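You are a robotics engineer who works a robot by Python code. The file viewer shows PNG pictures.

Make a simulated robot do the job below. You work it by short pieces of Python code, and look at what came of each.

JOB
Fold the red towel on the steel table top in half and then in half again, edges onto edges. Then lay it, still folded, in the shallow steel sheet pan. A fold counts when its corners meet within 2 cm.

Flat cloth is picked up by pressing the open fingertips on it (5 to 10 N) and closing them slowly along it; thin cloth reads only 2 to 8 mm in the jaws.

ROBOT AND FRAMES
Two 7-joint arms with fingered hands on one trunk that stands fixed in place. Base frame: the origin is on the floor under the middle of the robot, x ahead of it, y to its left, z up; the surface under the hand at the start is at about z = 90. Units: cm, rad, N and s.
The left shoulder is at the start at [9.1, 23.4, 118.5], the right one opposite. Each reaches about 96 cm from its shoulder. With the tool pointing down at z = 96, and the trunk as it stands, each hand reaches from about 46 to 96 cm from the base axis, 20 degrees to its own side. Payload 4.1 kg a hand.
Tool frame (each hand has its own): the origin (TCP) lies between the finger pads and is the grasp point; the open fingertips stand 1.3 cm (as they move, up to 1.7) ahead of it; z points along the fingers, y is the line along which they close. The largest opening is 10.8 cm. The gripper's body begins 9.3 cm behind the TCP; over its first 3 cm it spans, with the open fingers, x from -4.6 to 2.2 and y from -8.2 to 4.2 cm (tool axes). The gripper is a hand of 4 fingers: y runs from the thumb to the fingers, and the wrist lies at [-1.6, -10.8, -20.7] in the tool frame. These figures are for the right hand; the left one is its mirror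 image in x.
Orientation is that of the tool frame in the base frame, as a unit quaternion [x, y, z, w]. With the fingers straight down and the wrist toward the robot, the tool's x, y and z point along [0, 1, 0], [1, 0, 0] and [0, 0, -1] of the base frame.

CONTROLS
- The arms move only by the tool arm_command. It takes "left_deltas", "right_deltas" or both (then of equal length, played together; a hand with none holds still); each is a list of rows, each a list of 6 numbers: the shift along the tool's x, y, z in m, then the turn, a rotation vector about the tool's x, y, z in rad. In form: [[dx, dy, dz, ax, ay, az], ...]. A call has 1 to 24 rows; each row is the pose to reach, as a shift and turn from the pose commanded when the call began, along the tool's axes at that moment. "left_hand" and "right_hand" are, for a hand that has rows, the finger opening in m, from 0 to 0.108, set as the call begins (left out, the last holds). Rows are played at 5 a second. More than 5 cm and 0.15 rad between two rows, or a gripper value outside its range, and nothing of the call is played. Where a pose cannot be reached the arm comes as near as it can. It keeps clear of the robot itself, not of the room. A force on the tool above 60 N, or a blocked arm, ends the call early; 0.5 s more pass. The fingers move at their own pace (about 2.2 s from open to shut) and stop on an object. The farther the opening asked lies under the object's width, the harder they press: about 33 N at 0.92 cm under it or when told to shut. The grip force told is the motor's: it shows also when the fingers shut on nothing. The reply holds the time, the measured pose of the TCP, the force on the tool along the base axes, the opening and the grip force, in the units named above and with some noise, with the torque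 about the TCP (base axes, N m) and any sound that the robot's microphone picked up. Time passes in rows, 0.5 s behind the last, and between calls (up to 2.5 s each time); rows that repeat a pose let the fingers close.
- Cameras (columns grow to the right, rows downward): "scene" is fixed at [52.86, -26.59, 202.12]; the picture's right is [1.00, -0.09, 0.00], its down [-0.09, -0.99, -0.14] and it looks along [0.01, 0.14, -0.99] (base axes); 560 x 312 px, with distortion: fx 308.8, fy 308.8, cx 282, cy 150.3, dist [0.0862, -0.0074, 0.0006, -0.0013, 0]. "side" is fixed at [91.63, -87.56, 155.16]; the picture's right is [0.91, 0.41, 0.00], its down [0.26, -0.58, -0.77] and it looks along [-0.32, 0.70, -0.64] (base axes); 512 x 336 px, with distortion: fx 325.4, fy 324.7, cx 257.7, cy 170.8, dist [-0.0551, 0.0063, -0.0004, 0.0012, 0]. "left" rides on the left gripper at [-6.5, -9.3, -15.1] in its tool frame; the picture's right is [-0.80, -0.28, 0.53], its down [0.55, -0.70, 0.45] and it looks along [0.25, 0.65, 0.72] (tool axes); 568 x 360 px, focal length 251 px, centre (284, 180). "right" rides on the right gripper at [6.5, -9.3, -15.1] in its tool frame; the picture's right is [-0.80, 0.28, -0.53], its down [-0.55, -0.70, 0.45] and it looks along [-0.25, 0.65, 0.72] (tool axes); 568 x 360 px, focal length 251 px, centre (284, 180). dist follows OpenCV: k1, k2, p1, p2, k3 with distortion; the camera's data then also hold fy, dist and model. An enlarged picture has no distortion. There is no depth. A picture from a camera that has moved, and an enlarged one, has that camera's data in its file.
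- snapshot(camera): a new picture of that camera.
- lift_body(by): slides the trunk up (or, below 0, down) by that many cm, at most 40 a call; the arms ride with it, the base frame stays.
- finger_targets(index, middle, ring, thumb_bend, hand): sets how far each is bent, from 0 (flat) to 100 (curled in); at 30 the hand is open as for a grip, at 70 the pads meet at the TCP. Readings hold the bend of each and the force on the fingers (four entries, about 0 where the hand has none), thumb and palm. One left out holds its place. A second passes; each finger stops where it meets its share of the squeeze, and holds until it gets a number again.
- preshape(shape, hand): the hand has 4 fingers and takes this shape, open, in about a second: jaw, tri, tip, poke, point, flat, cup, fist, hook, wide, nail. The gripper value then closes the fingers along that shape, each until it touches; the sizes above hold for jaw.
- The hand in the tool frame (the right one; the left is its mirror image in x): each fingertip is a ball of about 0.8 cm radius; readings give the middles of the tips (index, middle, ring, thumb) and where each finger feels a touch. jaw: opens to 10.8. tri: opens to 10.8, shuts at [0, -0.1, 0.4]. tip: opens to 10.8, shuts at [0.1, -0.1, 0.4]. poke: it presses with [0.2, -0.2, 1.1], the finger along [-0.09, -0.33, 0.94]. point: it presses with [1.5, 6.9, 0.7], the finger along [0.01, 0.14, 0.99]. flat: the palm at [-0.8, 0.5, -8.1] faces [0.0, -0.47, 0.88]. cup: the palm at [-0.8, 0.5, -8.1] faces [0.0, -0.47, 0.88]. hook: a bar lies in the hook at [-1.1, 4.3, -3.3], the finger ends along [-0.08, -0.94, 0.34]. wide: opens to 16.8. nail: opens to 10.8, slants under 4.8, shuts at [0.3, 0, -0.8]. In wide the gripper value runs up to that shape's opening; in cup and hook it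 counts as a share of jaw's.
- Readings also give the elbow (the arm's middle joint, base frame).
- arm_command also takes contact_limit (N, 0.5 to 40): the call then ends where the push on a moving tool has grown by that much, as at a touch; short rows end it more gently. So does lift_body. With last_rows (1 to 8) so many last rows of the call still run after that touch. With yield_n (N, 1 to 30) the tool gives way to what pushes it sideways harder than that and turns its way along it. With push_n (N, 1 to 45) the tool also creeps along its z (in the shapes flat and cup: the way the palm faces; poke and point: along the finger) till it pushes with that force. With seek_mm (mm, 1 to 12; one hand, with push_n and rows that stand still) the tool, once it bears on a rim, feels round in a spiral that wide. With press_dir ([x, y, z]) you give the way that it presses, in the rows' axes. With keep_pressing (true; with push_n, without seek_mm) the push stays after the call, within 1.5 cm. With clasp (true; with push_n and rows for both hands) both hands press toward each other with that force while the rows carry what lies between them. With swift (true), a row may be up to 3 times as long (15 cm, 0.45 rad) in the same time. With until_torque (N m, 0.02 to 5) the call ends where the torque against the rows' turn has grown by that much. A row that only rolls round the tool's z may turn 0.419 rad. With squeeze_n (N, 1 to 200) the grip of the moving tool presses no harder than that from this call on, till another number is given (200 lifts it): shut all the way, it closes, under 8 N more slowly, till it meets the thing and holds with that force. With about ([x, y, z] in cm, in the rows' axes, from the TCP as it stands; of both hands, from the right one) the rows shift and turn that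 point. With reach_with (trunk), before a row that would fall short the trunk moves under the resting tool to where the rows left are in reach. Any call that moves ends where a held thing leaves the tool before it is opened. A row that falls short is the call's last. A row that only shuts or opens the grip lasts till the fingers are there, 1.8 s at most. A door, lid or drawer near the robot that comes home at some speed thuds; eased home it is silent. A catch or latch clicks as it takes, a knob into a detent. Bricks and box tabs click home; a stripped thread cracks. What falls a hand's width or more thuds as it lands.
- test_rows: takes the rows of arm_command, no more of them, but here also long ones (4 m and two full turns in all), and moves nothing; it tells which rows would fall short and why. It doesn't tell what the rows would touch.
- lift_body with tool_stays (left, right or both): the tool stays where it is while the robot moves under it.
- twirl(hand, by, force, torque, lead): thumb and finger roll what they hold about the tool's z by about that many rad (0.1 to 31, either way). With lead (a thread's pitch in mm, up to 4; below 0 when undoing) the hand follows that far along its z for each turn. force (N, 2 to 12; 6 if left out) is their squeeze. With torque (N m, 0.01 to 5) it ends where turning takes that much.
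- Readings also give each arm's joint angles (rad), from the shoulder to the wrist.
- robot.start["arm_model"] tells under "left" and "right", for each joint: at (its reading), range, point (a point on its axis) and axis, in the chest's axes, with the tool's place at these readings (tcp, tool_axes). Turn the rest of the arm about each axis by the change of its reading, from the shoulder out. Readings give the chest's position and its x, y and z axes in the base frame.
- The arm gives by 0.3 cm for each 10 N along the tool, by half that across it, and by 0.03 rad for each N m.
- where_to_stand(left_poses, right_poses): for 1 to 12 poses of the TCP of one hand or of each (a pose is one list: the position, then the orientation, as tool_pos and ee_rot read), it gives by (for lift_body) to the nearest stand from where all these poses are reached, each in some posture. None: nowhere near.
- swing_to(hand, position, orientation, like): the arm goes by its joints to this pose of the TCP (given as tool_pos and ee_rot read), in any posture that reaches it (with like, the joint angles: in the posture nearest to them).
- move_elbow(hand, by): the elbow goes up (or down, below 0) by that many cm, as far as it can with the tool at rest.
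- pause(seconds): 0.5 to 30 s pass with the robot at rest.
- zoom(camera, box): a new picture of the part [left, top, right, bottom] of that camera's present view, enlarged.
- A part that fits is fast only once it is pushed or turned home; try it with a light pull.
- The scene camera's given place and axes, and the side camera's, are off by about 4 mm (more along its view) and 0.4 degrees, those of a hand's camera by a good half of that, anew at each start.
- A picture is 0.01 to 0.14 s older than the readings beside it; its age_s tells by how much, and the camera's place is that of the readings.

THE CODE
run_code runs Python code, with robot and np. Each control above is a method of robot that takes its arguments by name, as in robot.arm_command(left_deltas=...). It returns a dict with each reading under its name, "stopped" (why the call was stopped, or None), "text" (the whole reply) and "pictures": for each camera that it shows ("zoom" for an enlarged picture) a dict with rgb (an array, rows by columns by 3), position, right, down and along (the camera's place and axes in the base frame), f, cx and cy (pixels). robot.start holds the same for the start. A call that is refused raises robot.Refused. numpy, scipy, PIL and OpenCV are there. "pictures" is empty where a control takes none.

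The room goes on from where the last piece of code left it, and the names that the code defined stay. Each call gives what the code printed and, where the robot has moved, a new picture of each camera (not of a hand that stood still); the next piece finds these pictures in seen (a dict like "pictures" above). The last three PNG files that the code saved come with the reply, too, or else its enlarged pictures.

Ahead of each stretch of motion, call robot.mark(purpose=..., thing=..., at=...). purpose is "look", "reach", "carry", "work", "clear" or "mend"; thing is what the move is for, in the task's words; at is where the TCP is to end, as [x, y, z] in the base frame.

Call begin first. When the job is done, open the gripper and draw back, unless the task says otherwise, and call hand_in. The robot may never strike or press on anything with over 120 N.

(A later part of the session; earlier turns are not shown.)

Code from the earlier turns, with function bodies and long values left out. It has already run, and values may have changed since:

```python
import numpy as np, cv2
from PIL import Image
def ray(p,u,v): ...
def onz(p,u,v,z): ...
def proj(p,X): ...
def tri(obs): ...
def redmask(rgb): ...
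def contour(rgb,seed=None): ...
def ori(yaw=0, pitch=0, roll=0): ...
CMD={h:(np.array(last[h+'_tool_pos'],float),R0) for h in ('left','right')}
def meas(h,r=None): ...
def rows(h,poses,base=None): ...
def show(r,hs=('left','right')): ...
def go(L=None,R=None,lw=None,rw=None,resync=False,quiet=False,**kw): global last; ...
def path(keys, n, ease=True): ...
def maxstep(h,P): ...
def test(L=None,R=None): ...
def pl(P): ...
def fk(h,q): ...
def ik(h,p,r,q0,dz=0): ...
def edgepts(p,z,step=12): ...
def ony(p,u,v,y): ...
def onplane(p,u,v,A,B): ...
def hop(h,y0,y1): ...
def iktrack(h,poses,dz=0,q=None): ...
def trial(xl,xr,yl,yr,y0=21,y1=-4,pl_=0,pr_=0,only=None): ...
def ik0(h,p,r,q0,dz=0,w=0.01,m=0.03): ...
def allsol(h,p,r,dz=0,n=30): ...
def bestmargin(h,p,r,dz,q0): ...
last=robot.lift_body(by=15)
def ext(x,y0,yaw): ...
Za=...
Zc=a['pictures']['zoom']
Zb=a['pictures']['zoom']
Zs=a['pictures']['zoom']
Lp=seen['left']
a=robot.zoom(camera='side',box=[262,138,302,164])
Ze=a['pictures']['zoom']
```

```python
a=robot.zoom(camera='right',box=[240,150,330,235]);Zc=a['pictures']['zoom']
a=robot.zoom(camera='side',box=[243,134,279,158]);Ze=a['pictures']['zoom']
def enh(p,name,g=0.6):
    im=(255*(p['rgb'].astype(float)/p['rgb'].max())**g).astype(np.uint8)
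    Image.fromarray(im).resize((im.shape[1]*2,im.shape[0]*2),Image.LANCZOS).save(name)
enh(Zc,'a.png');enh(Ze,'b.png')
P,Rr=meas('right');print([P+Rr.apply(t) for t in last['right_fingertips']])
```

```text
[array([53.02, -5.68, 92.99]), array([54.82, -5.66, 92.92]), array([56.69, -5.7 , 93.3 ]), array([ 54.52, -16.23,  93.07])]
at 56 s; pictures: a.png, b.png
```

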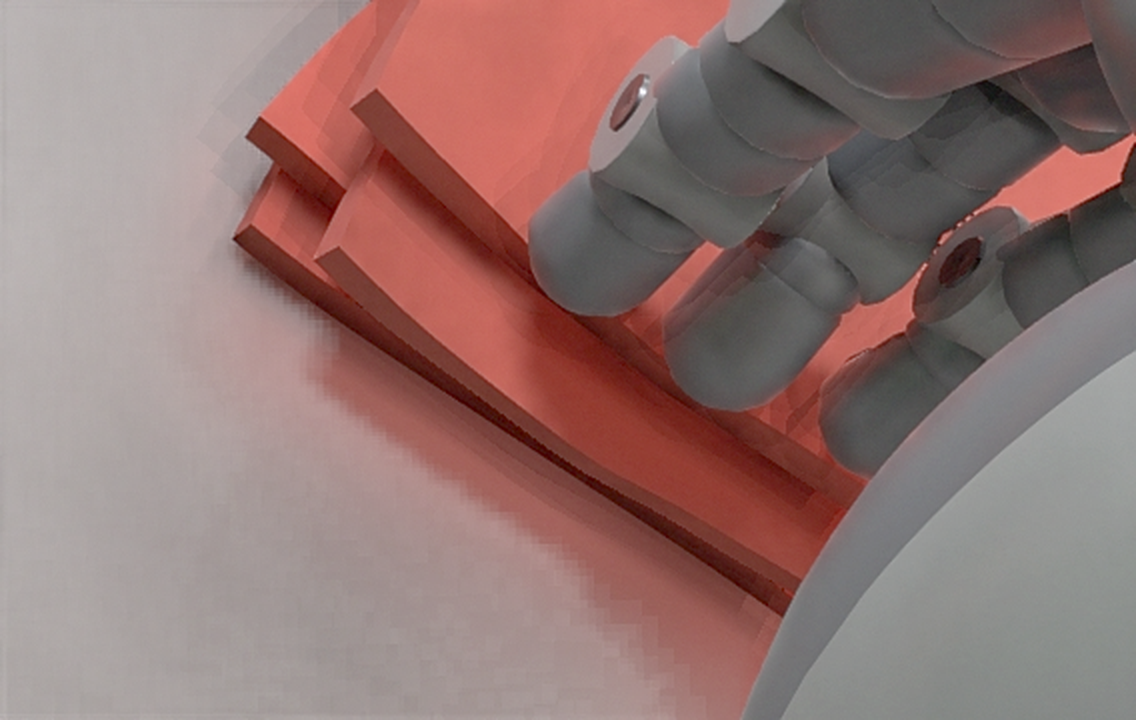

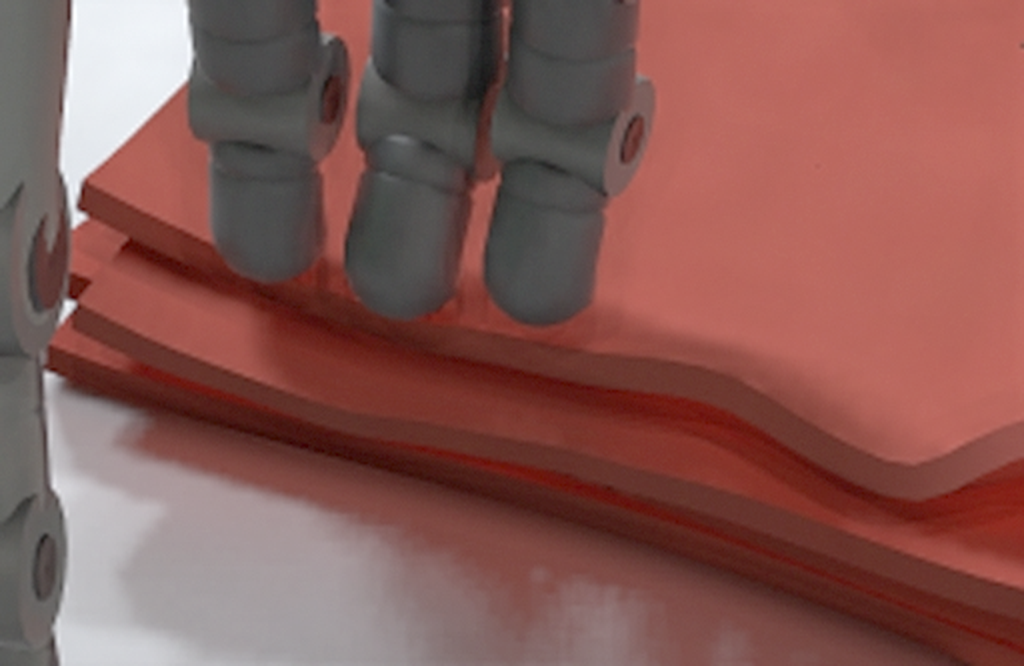

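```python
print('FL',tri([(Zc,170,123),(Ze,39,152.5)]),'NL',tri([(Zc,189,44.5),(Ze,42.5,90)]),'NR',tri([(Zc,125,111.5),(Ze,24,173)]))
for nm,qq,z in (('FL top edge',[(340,246),(450,352),(570,446),(700,520),(800,578)],91.7),('NL top edge',[(378,89),(520,235),(660,352),(860,480)],92.4),('NR bottom edge',[(233,238),(400,362),(600,490),(785,617)],90.0)):
    print(nm,[onz(Zc,u/2,v/2,z)[:2] for u,v in qq])
for nm,qq,z in (('FL top edge',[(78,305),(200,365),(350,410),(560,450),(800,512),(1020,585)],91.7),('NR bottom edge',[(48,370),(200,418),(400,472),(600,528),(900,650)],90.0)):
    print('side',nm,[onz(Ze,u/2,v/2,z)[:2] for u,v in qq])
```

```text
FL (array([50.87, -7.17, 92.11]), [0.1, 0.1]) NL (array([50.35, -5.9 , 92.97]), [0.06, 0.06]) NR (array([50.17, -6.63, 90.93]), [0.09, 0.09])
FL top edge [array([51.01, -6.73]), array([52.53, -7.08]), array([54.13, -7.24]), array([55.82, -7.1 ]), array([57.18, -7.  ])]
NL top edge [array([50.48, -5.29]), array([52.51, -5.84]), array([54.44, -6.08]), array([57.18, -5.97])]
NR bottom edge [array([50.28, -6.1 ]), array([52.57, -6.26]), array([55.35, -6.21]), array([58.11, -6.27])]
side FL top edge [array([50.62, -6.79]), array([52.52, -7.32]), array([54.56, -7.42]), array([57.19, -7.13]), array([60.29, -7.11]), array([63.19, -7.38])]
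side NR bottom edge [array([49.79, -6.05]), array([51.95, -6.19]), array([54.67, -6.2 ]), array([57.36, -6.26]), array([61.6 , -7.03])]
at 56 s; pictures: none, as the robot has not moved
```

```python
CMD['right']=(np.array([53.92,-10.87,93.42]),ori(90))
robot.mark(purpose='mend',thing='upper half of the folded red towel, to bring its corner onto the lower one',at=[53.8,-5.2,92.5])
R=path([CMD['right'],((53.9,-10.3,94.5),ori(90)),((53.8,-6.2,94.7),ori(90,2)),((53.8,-5.25,93.4),ori(90,2))],8)
r=go(None,R,rw=4.6)
r=go(None,[CMD['right']]*6,push_n=4,resync=True)
P,Rr=meas('right');print([P+Rr.apply(t) for t in last['right_fingertips']])
a=robot.zoom(camera='right',box=[215,165,345,305]);Zc=a['pictures']['zoom']
a=robot.zoom(camera='side',box=[243,130,285,160]);Ze=a['pictures']['zoom']
enh(Zc,'a.png');enh(Ze,'b.png')
```

```text
t 57.7 stopped None
right [53.79, -5.19, 93.26] [0.0, 1.0, 0.016, -0.001] F [-0.1, 0.4, 1.2] w 4.5 gf 0.1 ff [0.1, 0.0, 0.0, 0.0, 0.1, 0.0] elb [45.75, -27.8, 144.12]
   tips [[0.82, 3.0, 0.54], [-0.99, 3.12, 0.39], [-2.67, 3.09, -0.09], [-0.23, -3.08, 0.25]] q [1.838, 0.555, -2.342, 1.667, -2.625, -0.3, -2.053]
t 59.3 stopped None
right [53.81, -5.08, 92.56] [0.0, 1.0, 0.017, 0.0] F [0.3, -0.9, 0.8] w 4.56 gf 0.1 ff [0.1, 0.0, 0.1, 0.1, 0.1, 0.0] elb [46.1, -28.08, 143.58]
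   tips [[0.8, 3.16, 0.49], [-0.99, 3.12, 0.39], [-2.67, 3.09, -0.09], [-0.23, -3.08, 0.25]] q [1.82, 0.552, -2.337, 1.656, -2.627, -0.297, -2.058]
[array([53.01, -1.91, 92.18]), array([54.8 , -1.95, 92.28]), array([56.48, -1.99, 92.75]), array([54.04, -8.15, 92.21])]
at 59 s; pictures: scene, right, side, a.png, b.png
```

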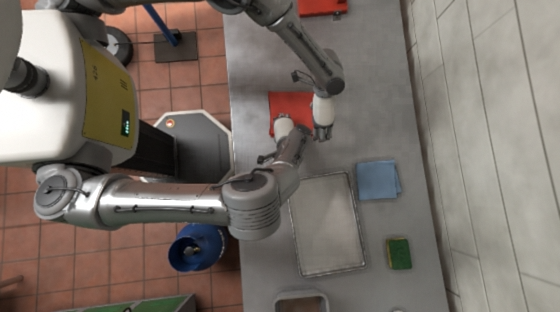

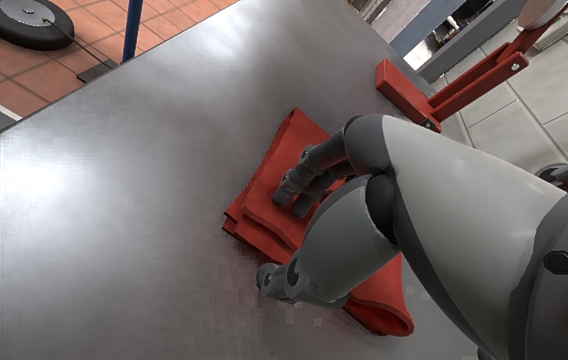

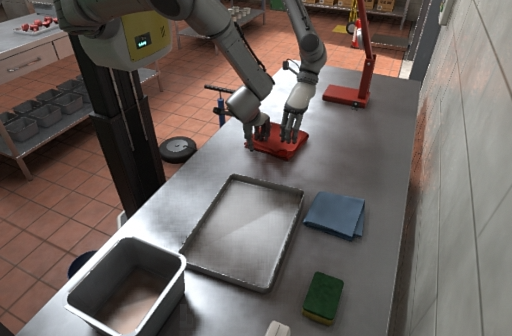

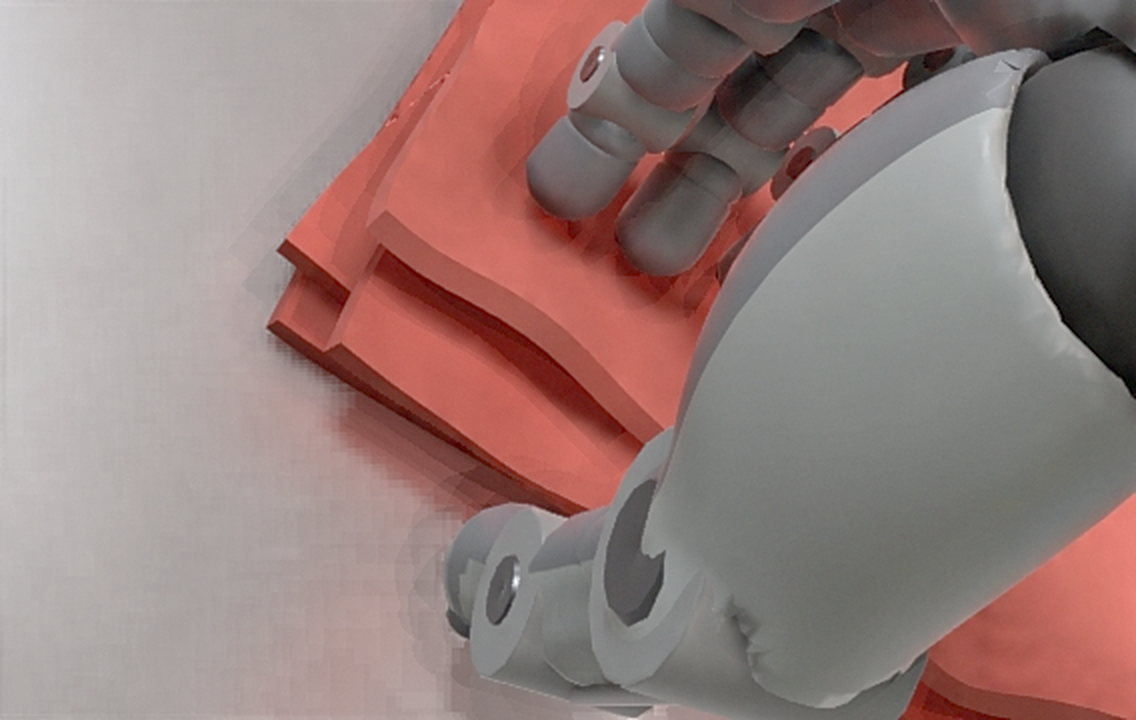

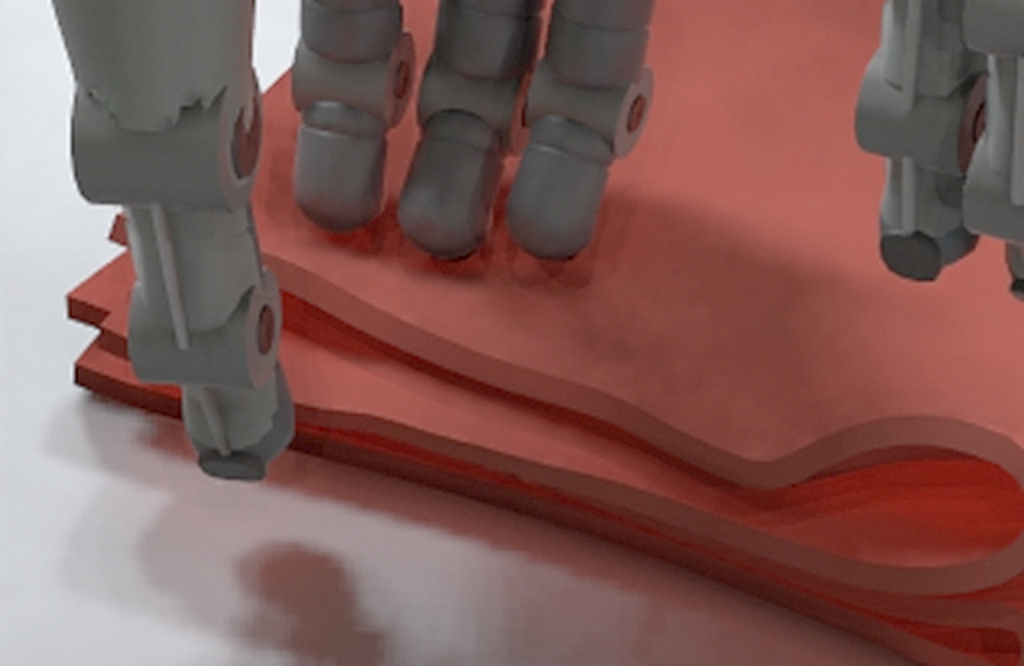

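```python
CMD['right']=(np.array([53.8,-5.15,92.55]),ori(90,2))
r=go(None,[((53.8,-5.15,92.2),ori(90,2))]*2)
r=go(None,[CMD['right']]*4,rw=1.8)
P,Rr=meas('right');print([P+Rr.apply(t) for t in last['right_fingertips']])
a=robot.zoom(camera='right',box=[215,165,345,305]);Zc=a['pictures']['zoom']
a=robot.zoom(camera='side',box=[240,130,288,164]);Ze=a['pictures']['zoom']
enh(Zc,'a.png');enh(Ze,'b.png')
```

```text
t 60.0 stopped None
right [53.85, -5.22, 92.31] [0.0, 1.0, 0.018, 0.0] F [-0.8, 0.3, 2.8] w 4.76 gf 0.1 ff [0.1, 0.0, 0.0, 0.0, 0.0, 0.0] elb [46.33, -27.98, 143.19]
   tips [[0.72, 3.15, 0.36], [-0.99, 3.12, 0.39], [-2.67, 3.09, -0.09], [-0.23, -3.08, 0.25]] q [1.808, 0.552, -2.334, 1.649, -2.63, -0.298, -2.063]
t 61.7 stopped None
right [53.87, -5.25, 92.31] [0.0, 1.0, 0.019, 0.001] F [0.8, 0.9, 2.9] w 1.44 gf 2.9 ff [0.1, 0.0, 0.0, 0.0, 0.0, 0.0] elb [46.33, -27.98, 143.19]
   tips [[0.78, 1.22, 0.29], [-0.94, 1.38, 0.26], [-2.7, 1.06, -0.06], [0.16, -0.91, 0.23]] q [1.81, 0.552, -2.335, 1.649, -2.63, -0.297, -2.063]
[array([53.09, -4.02, 92.06]), array([54.81, -3.86, 92.1 ]), array([56.57, -4.19, 92.42]), array([53.71, -6.15, 92.05])]
at 62 s; pictures: scene, right, side, a.png, b.png
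```

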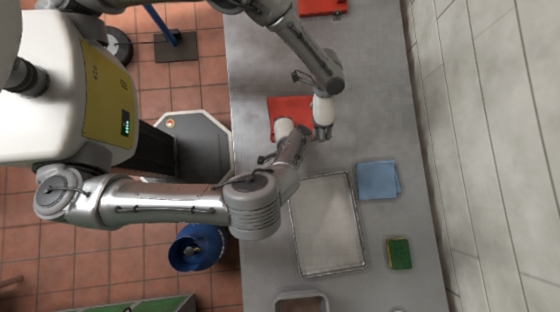

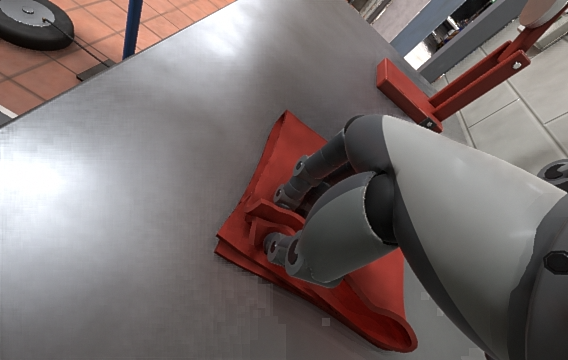

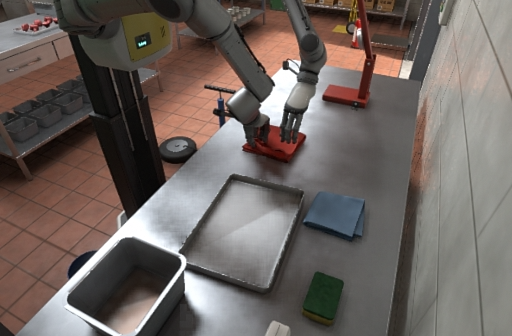

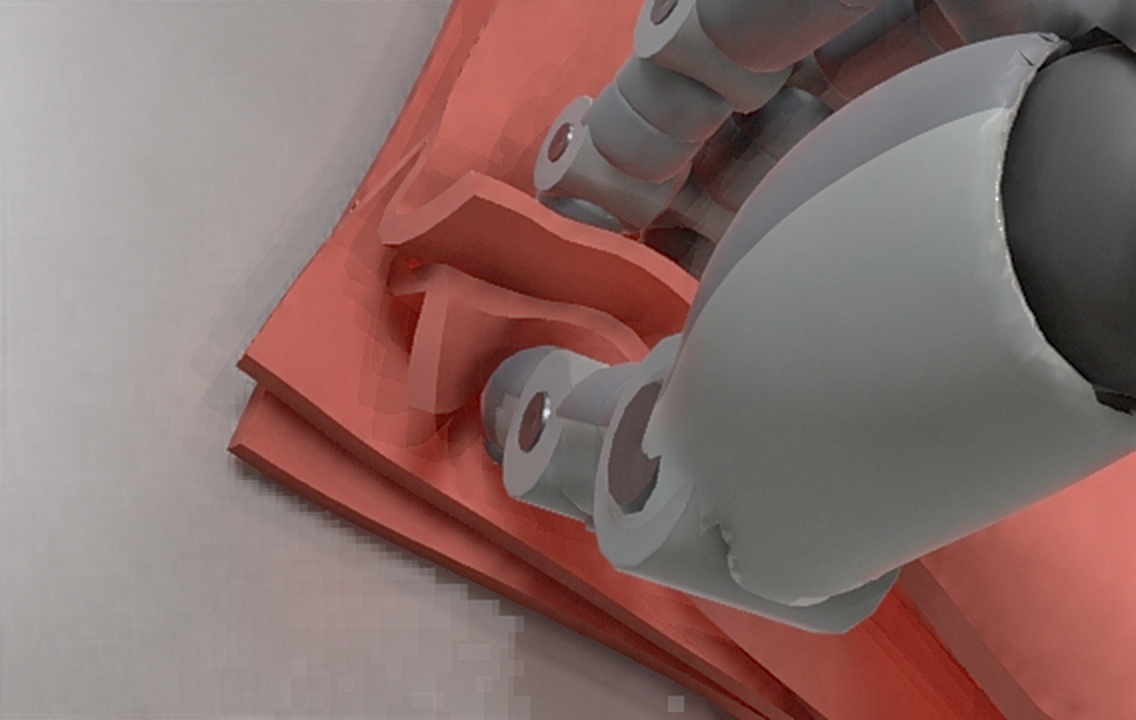

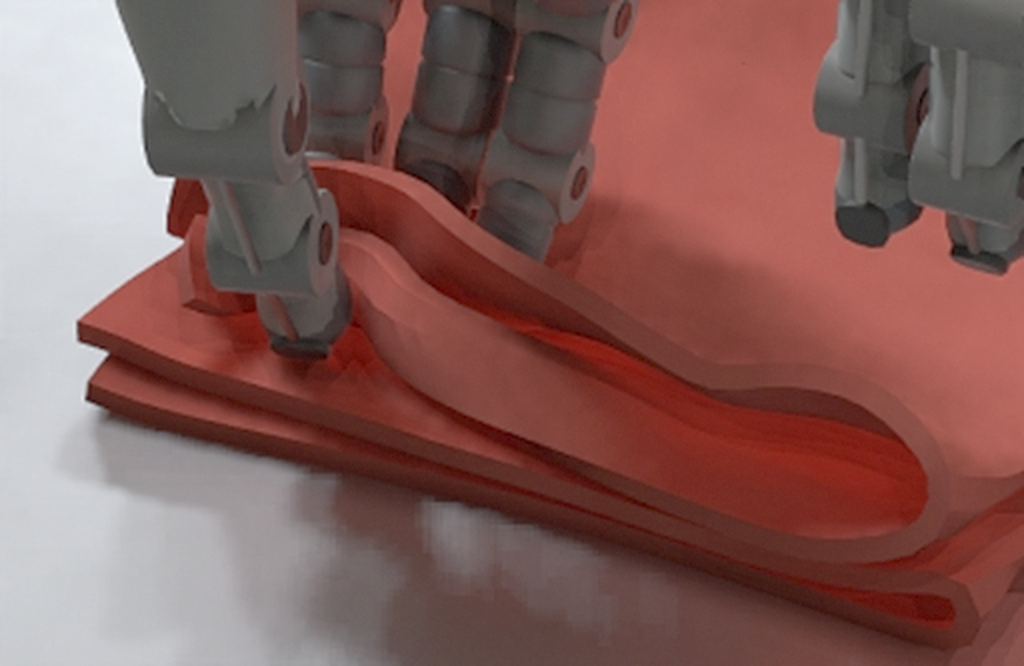

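```python
def ref(p,pts): return [onz(p,u/2,v/2,z)[:2] for u,v,z in pts]
print('before: NR,FR right cam',ref(Zc,[(238,440,90.45),(245,354,91.1)]),'side',ref(Ze,[(87,383,90.45),(78,320,91.1)]),'loop ends lower, upper',ref(Ze,[(968,612,90.7),(940,497,92.9)]))
T0=meas('right')[0].copy()
r=go(None,[CMD['right']]*3,rw=0)
robot.mark(purpose='mend',thing='upper half of the folded red towel, corner onto the lower one',at=[52.7,-3.8,95])
R=path([CMD['right'],((53.6,-4.5,94.0),ori(90,2)),((52.6,-3.8,95.0),ori(90,2))],6)
r=go(None,R)
a=robot.zoom(camera='right',box=[200,165,360,345]);Zc=a['pictures']['zoom']
a=robot.zoom(camera='side',box=[240,126,300,166]);Ze=a['pictures']['zoom']
enh(Zc,'a.png');enh(Ze,'b.png')
```

```text
before: NR,FR right cam [array([50.43, -8.01]), array([49.87, -7.23])] side [array([50.01, -8.04]), array([49.46, -7.22])] loop ends lower, upper [array([66.3 , -8.14]), array([65.69, -8.17])]
t 63.0 stopped None
right [53.89, -5.25, 92.32] [0.0, 1.0, 0.019, 0.001] F [-0.7, -0.2, 3.4] w 0.62 gf 32.7 ff [0.0, 0.1, 0.0, 0.0, 0.1, 0.1] elb [46.33, -27.98, 143.19]
   tips [[0.93, 1.1, 0.39], [-0.88, 1.07, 0.3], [-2.66, 0.61, -0.05], [0.24, -0.52, 0.01]] q [1.81, 0.552, -2.335, 1.649, -2.63, -0.298, -2.061]
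t 64.8 stopped None
right [52.55, -3.82, 95.14] [0.001, 1.0, 0.019, 0.001] F [-0.7, -0.3, -0.9] w 0.45 gf 32.7 ff [0.1, 0.0, 0.0, 0.0, 0.0, 0.1] elb [45.37, -27.37, 145.74]
   tips [[0.83, 1.1, 0.39], [-1.0, 0.96, 0.25], [-2.69, 0.46, 0.08], [0.24, -0.52, 0.01]] q [1.881, 0.557, -2.327, 1.724, -2.599, -0.265, -2.042]
at 65 s; pictures: scene, right, side, a.png, b.png
```

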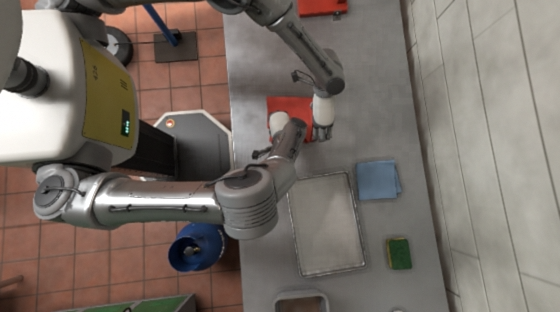

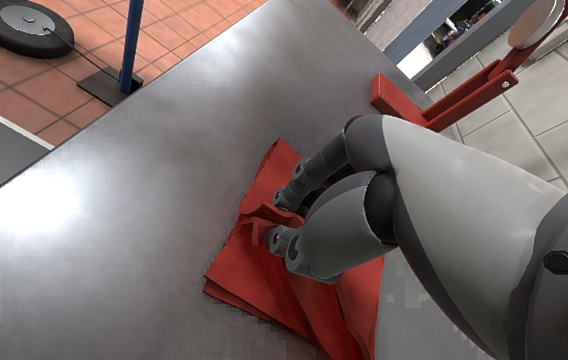

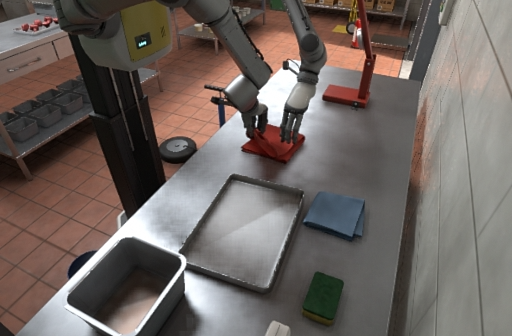

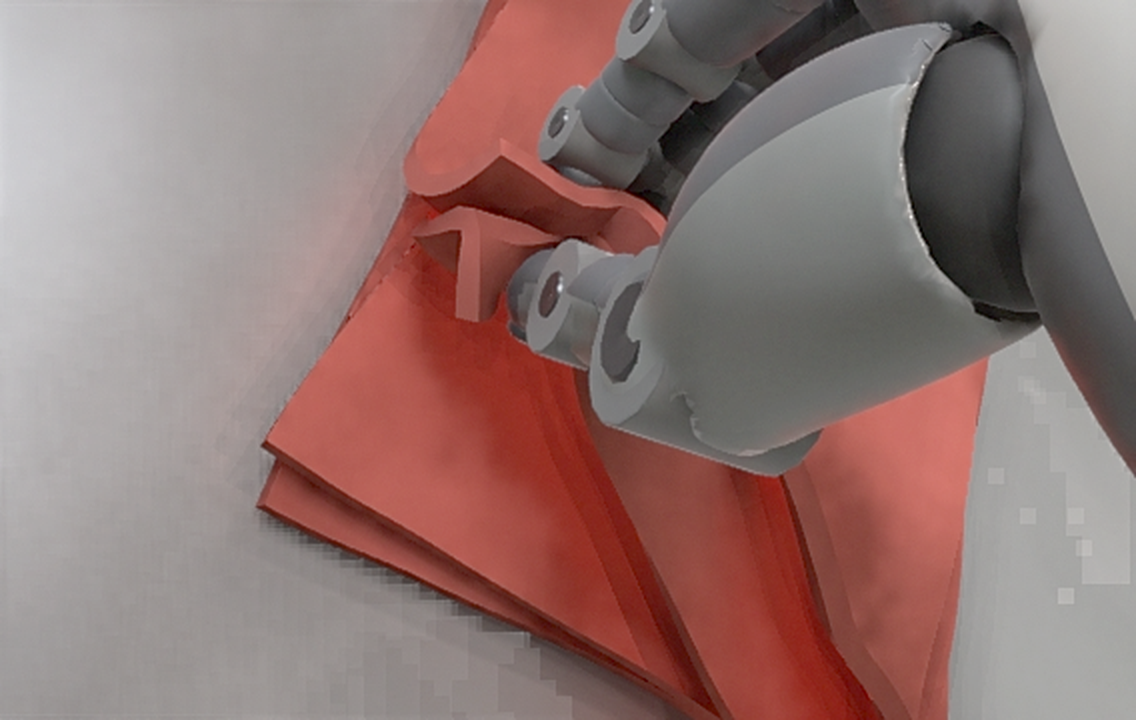

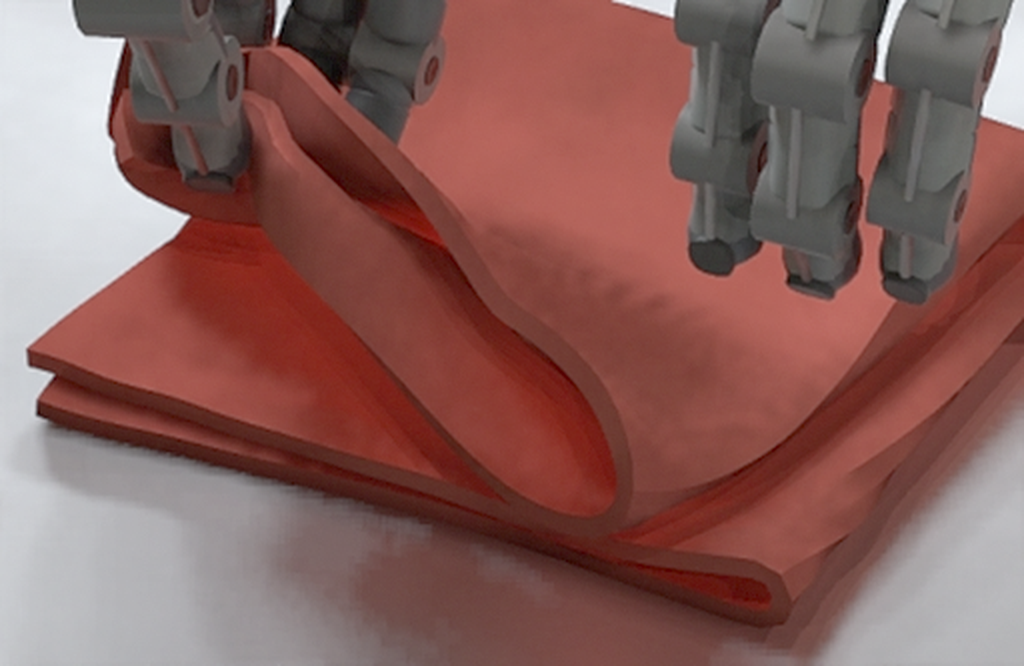

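```python
print('now: NR,FR right cam',ref(Zc,[(262,497,90.45),(268,438,91.1)]),'side',ref(Ze,[(38,400,90.45),(28,349,91.1)]),'loop ends lower, upper',ref(Ze,[(780,597,90.7),(625,490,92.6),(590,520,91.4)]))
print(T0,meas('right')[0])
a=robot.snapshot(camera='left');Lp=a['pictures']['left']
a=robot.zoom(camera='scene',box=[258,86,338,146]);Zs=a['pictures']['zoom']
```

```text
now: NR,FR right cam [array([50.28, -8.44]), array([49.76, -7.71])] side [array([49.91, -8.42]), array([49.35, -7.71])] loop ends lower, upper [array([66.09, -8.63]), array([62.94, -9.04]), array([62.13, -8.72])]
[53.87 -5.25 92.31] [52.55 -3.82 95.14]
at 65 s; pictures: 174_zoom.png
```

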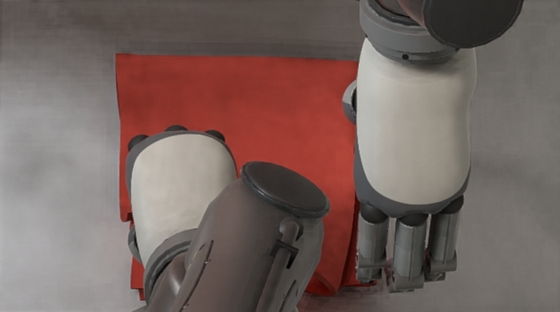

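```python
R=path([CMD['right'],((53.6,-4.6,94.2),ori(90,2)),((54.2,-5.2,93.1),ori(90,2))],6)
r=go(None,R)
a=robot.zoom(camera='right',box=[200,165,430,360]);Zc=a['pictures']['zoom']
a=robot.zoom(camera='side',box=[240,126,300,166]);Ze=a['pictures']['zoom']
enh(Zc,'a.png');enh(Ze,'b.png')
```

```text
t 66.5 stopped None
right [54.22, -5.25, 93.19] [0.0, 1.0, 0.019, 0.001] F [-0.4, 0.5, -0.2] w 0.45 gf 33.0 ff [0.1, 0.0, 0.0, 0.0, 0.1, 0.0] elb [46.19, -27.89, 143.96]
   tips [[0.83, 1.1, 0.39], [-1.0, 0.96, 0.25], [-2.69, 0.46, 0.08], [0.24, -0.52, 0.01]] q [1.831, 0.553, -2.342, 1.651, -2.63, -0.311, -2.047]
at 67 s; pictures: scene, right, side, a.png, b.png
```

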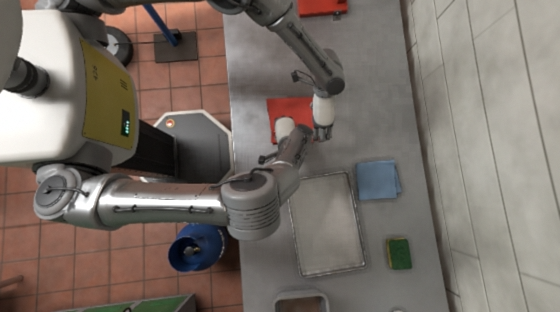

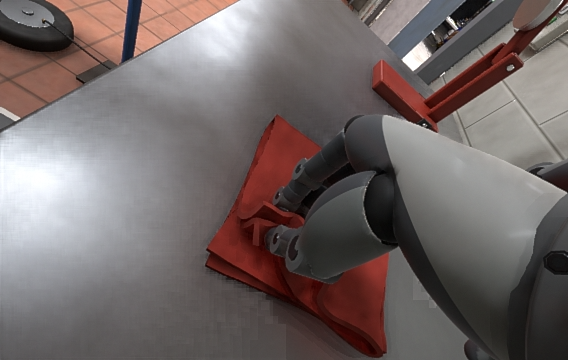

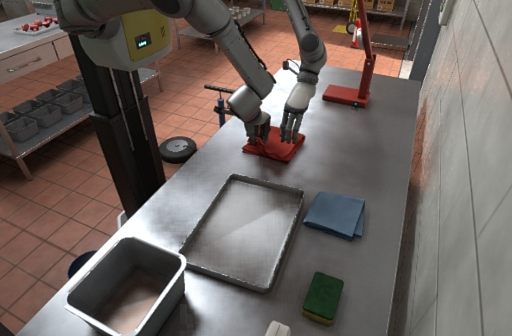

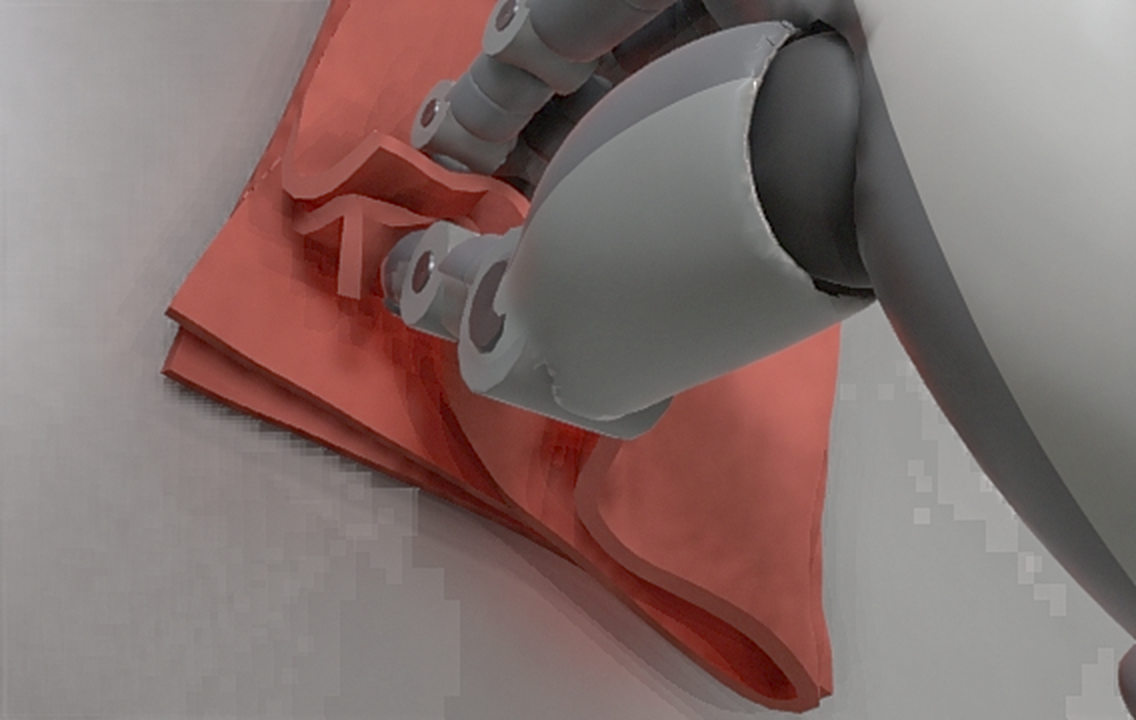

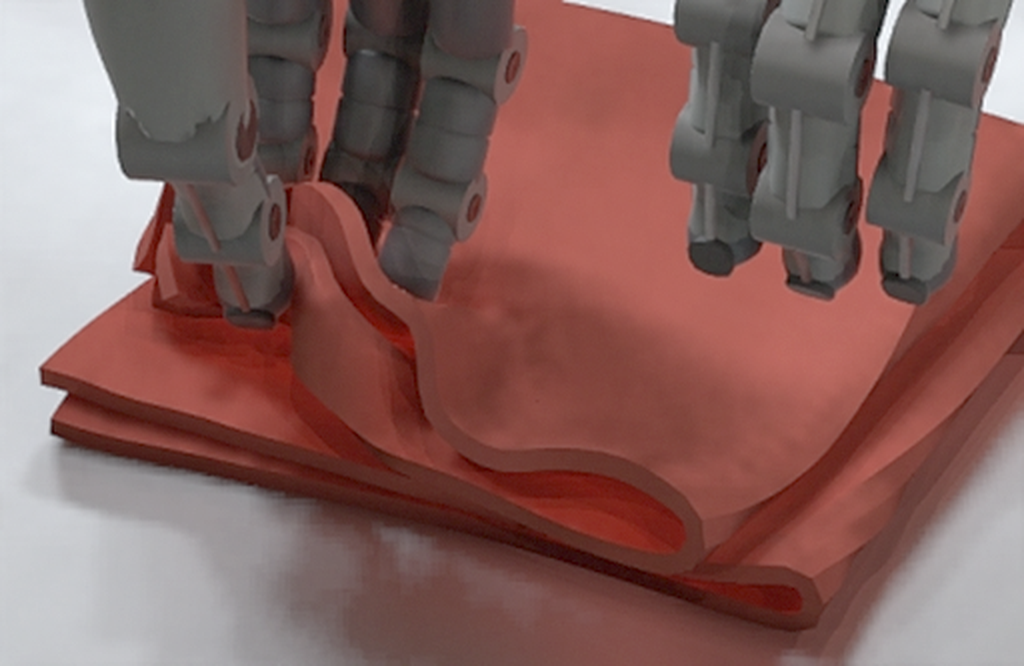

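```python
print('now: NR,FR right cam',ref(Zc,[(167,364,90.45),(171,304,91.1)]),'side',ref(Ze,[(52,417,90.45),(41,366,91.1)]))
print('upper end',tri([(Zc,812/2,690/2),(Ze,697/2,535/2)]),'lower end',tri([(Zc,830/2,690/2),(Ze,815/2,603/2)]),ref(Ze,[(815,603,90.7)]))
```

```text
now: NR,FR right cam [array([50.82, -8.83]), array([50.26, -8.08])] side [array([50.43, -8.83]), array([49.85, -8.14])]
upper end (array([64.83, -9.59, 92.78]), [0.29, 0.29]) lower end (array([67.05, -8.87, 91.34]), [0.3, 0.3]) [array([66.78, -8.53])]
at 67 s; pictures: none, as the robot has not moved
```

```python
robot.mark(purpose='mend',thing='upper half of the folded red towel, corner onto the lower one',at=[53.85,-5.6,92.35])
R=[((54.0,-5.45,93.35),ori(90,2)),((53.85,-5.6,93.25),ori(90,2)),((53.85,-5.6,92.8),ori(90,2)),((53.85,-5.6,92.35),ori(90,2))]
r=go(None,R)
a=robot.zoom(camera='right',box=[200,165,430,360]);Zc=a['pictures']['zoom']
a=robot.zoom(camera='side',box=[240,126,300,166]);Ze=a['pictures']['zoom']
enh(Zc,'a.png');enh(Ze,'b.png')
```

```text
t 67.8 stopped None
right [53.91, -5.69, 92.49] [0.001, 1.0, 0.019, 0.001] F [1.0, -0.1, 2.5] w 0.45 gf 33.1 ff [0.0, 0.0, 0.0, 0.0, 0.1, 0.1] elb [45.86, -28.62, 143.4]
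   tips [[0.83, 1.1, 0.39], [-1.0, 0.96, 0.25], [-2.69, 0.46, 0.08], [0.24, -0.52, 0.01]] q [1.812, 0.56, -2.339, 1.655, -2.635, -0.302, -2.061]
at 68 s; pictures: scene, right, side, a.png, b.png
```

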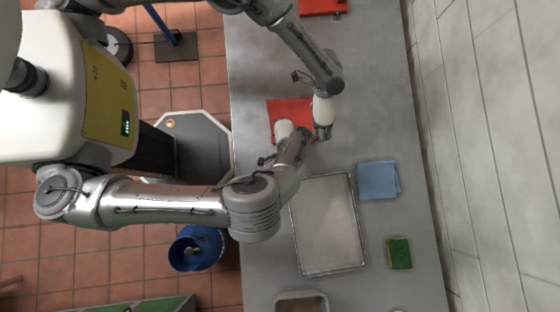

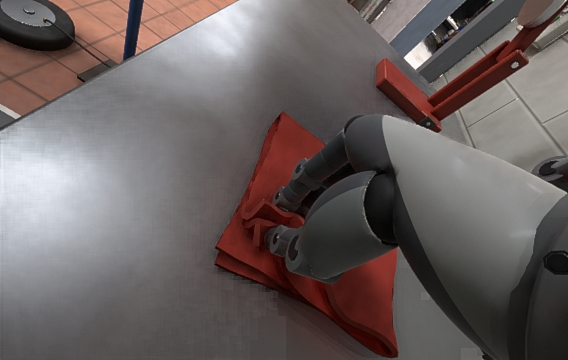

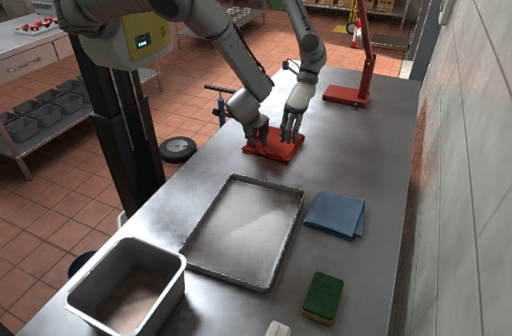

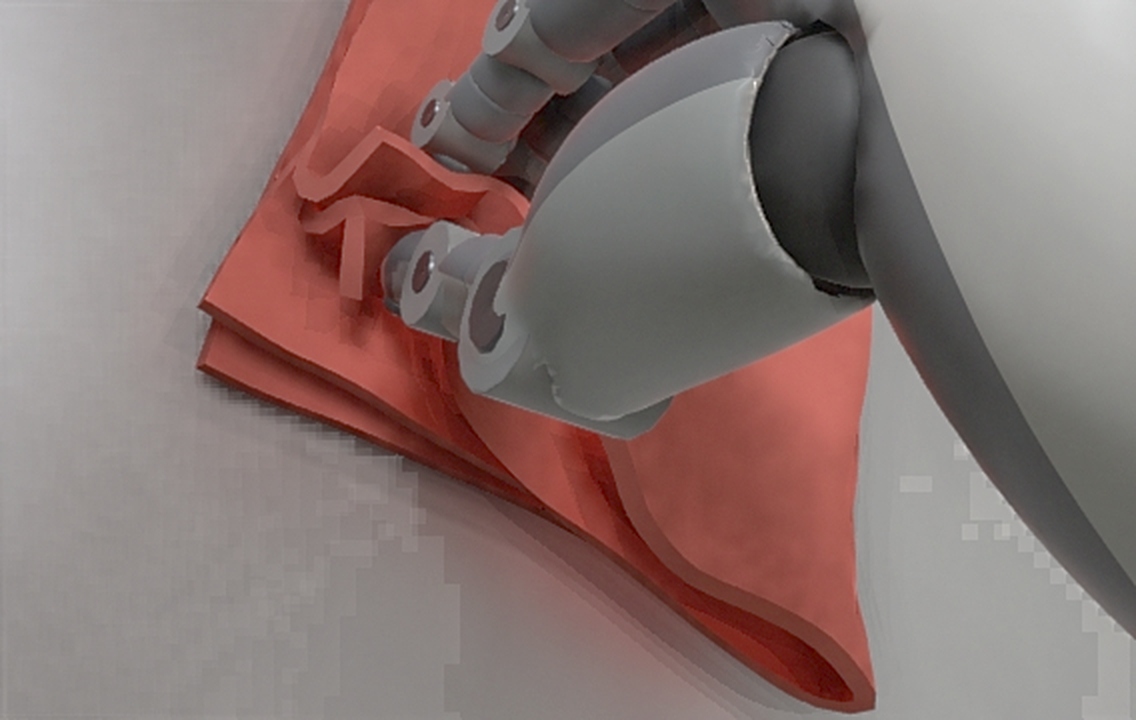

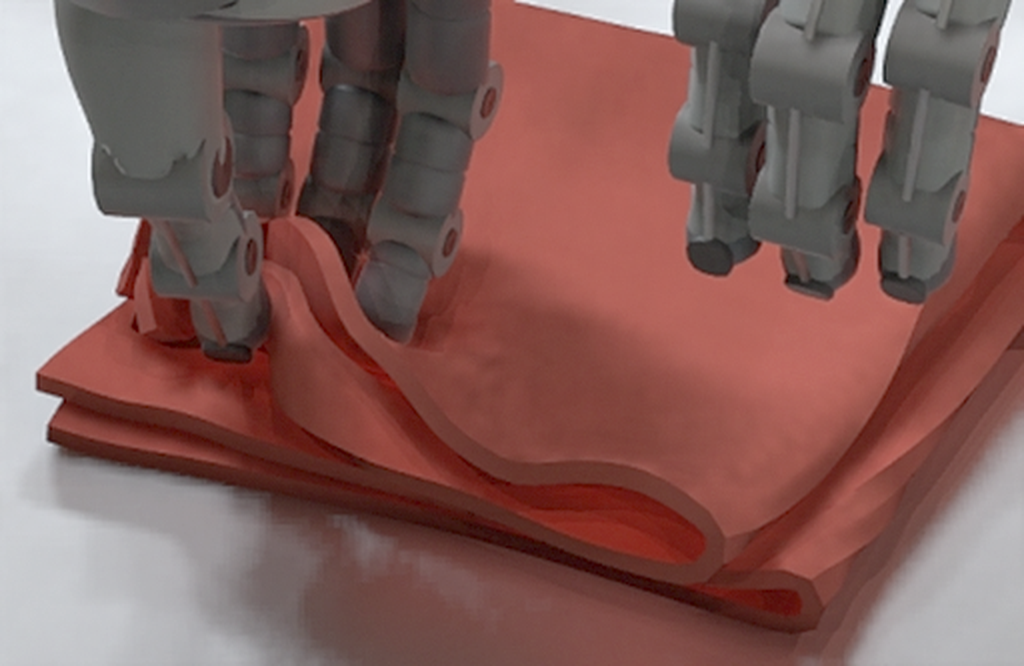

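```python
f=ref(Zc,[(202,358,90.45),(205,297,91.1)]);print(f,'side',ref(Ze,[(49,425,90.45),(37,374,91.1)]),'shift vs. original',meas('right')[0][:2]-f[1]-np.array([4.0,1.98]))
print('upper end',tri([(Zc,866/2,690/2),(Ze,717/2,548/2)]),ref(Ze,[(815,603,90.7)]))
r=go(None,[CMD['right']]*5,rw=5.0)
a=robot.zoom(camera='right',box=[200,165,430,360]);Zc=a['pictures']['zoom']
a=robot.zoom(camera='side',box=[240,126,300,166]);Ze=a['pictures']['zoom']
enh(Zc,'a.png');enh(Ze,'b.png')
```

```text
[array([50.83, -9.17]), array([50.25, -8.43])] side [array([50.49, -9.1 ]), array([49.9 , -8.42])] shift vs. original [-0.34  0.76]
upper end (array([65.29, -9.82, 92.74]), [0.25, 0.25]) [array([66.78, -8.53])]
t 69.8 stopped None
right [53.94, -5.66, 92.48] [0.001, 1.0, 0.02, 0.0] F [0.9, 1.0, 1.9] w 5.02 gf 0.0 ff [0.0, 0.1, 0.0, 0.0, 0.0, 0.0] elb [46.3, -28.24, 143.32]
   tips [[0.96, 3.07, 0.36], [-0.96, 3.32, 0.42], [-2.65, 3.31, 0.01], [-0.31, -3.29, 0.22]] q [1.812, 0.56, -2.337, 1.655, -2.635, -0.302, -2.063]
at 70 s; pictures: scene, right, side, a.png, b.png
```

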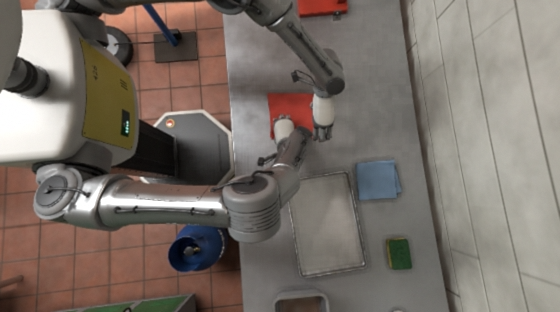

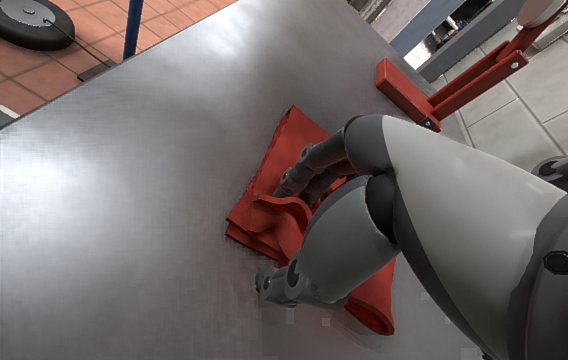

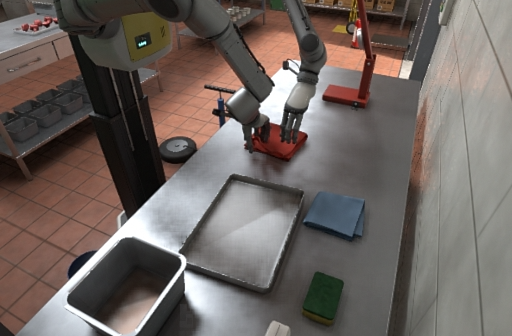

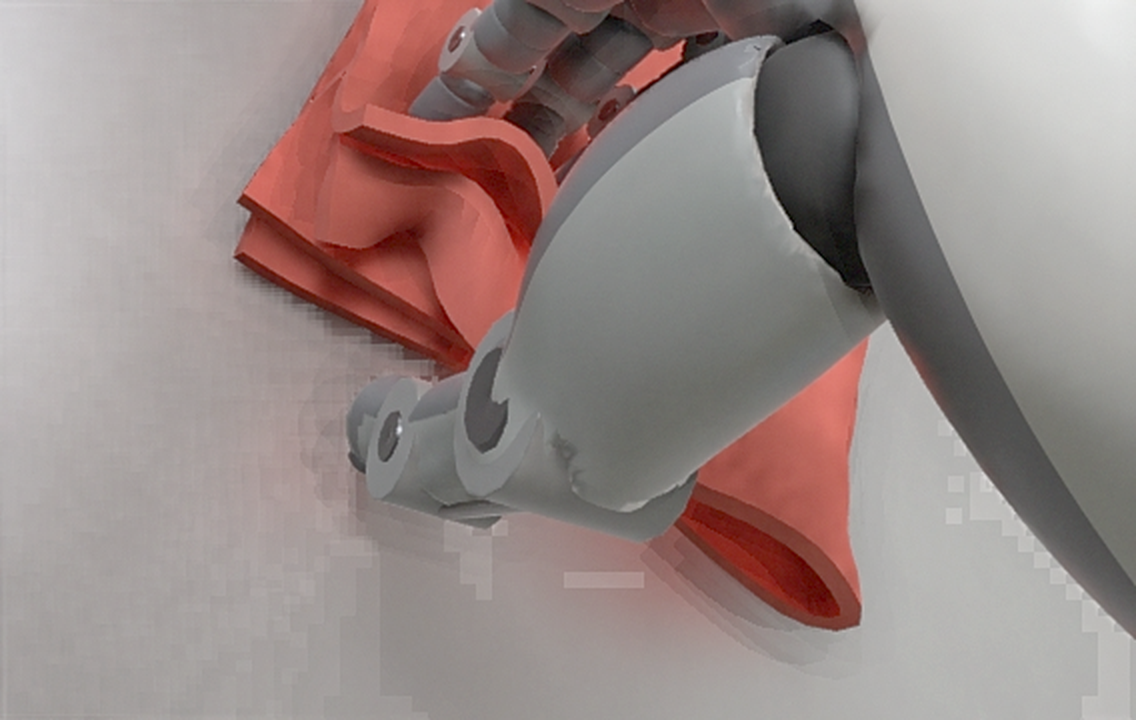

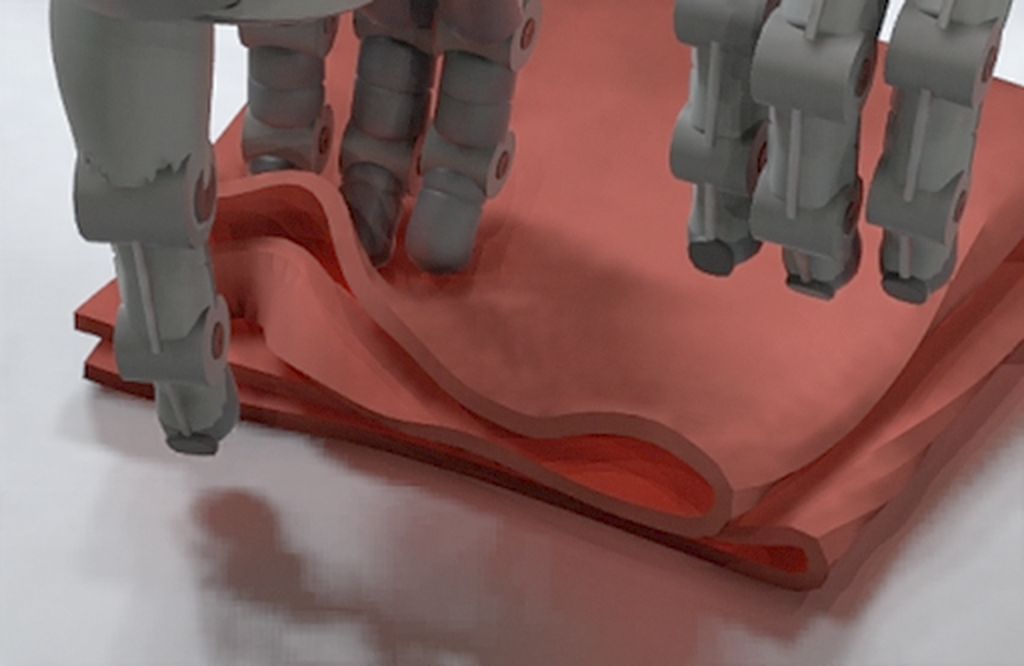

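```python
print('NR,FR',ref(Zc,[(238,247,90.45),(242,192,91.1)]))
print('upper end',tri([(Zc,853/2,610/2),(Ze,726/2,500/2)]),'lower',ref(Ze,[(820,560,90.7)]))
print('tube top',tri([(Zc,770/2,512/2),(Ze,620/2,415/2)]))
a=robot.snapshot(camera='left');Lp=a['pictures']['left']
a=robot.zoom(camera='left',box=[270,140,540,360]);Zb=a['pictures']['zoom']
print(meas('left'),last['left_fingertips'],CMD['left'][0])
L=[((64.5,-2.5,97),ori(-90,-5)),((63.6,-1.6,94.4),ori(-90,-8)),((65.6,-0.9,94.4),ori(-90,-8)),((66.5,0,99),ori(-90,-5))]
t=robot.test_rows(left_deltas=rows('left',L));print(t['text'])
```

```text
NR,FR [array([50.53, -6.9 ]), array([49.98, -6.19])]
upper end (array([64.92, -8.46, 92.8 ]), [0.22, 0.22]) lower [array([66.4 , -7.21])]
tube top (array([62.23, -7.52, 93.2 ]), [0.04, 0.04])
(array([ 65.94,  -3.94, 100.  ]), Rotation.from_matrix(array([[ 1.,  0., -0.],
                            [ 0., -1., -0.],
                            [-0.,  0., -1.]]))) [[-0.92, 5.27, 0.49], [1.06, 5.34, 0.43], [2.81, 5.25, 0.03], [0.54, -5.31, 0.3]] [ 66.  -4. 100.]
every row is in reach
left fingertips at the last pose, as now bent (base frame): [[65.6, -5.2, 98.0], [67.5, -5.2, 98.1], [69.3, -5.2, 98.5], [67.1, 5.4, 99.1]]
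at 70 s; pictures: scene, side, 188_zoom.png
```

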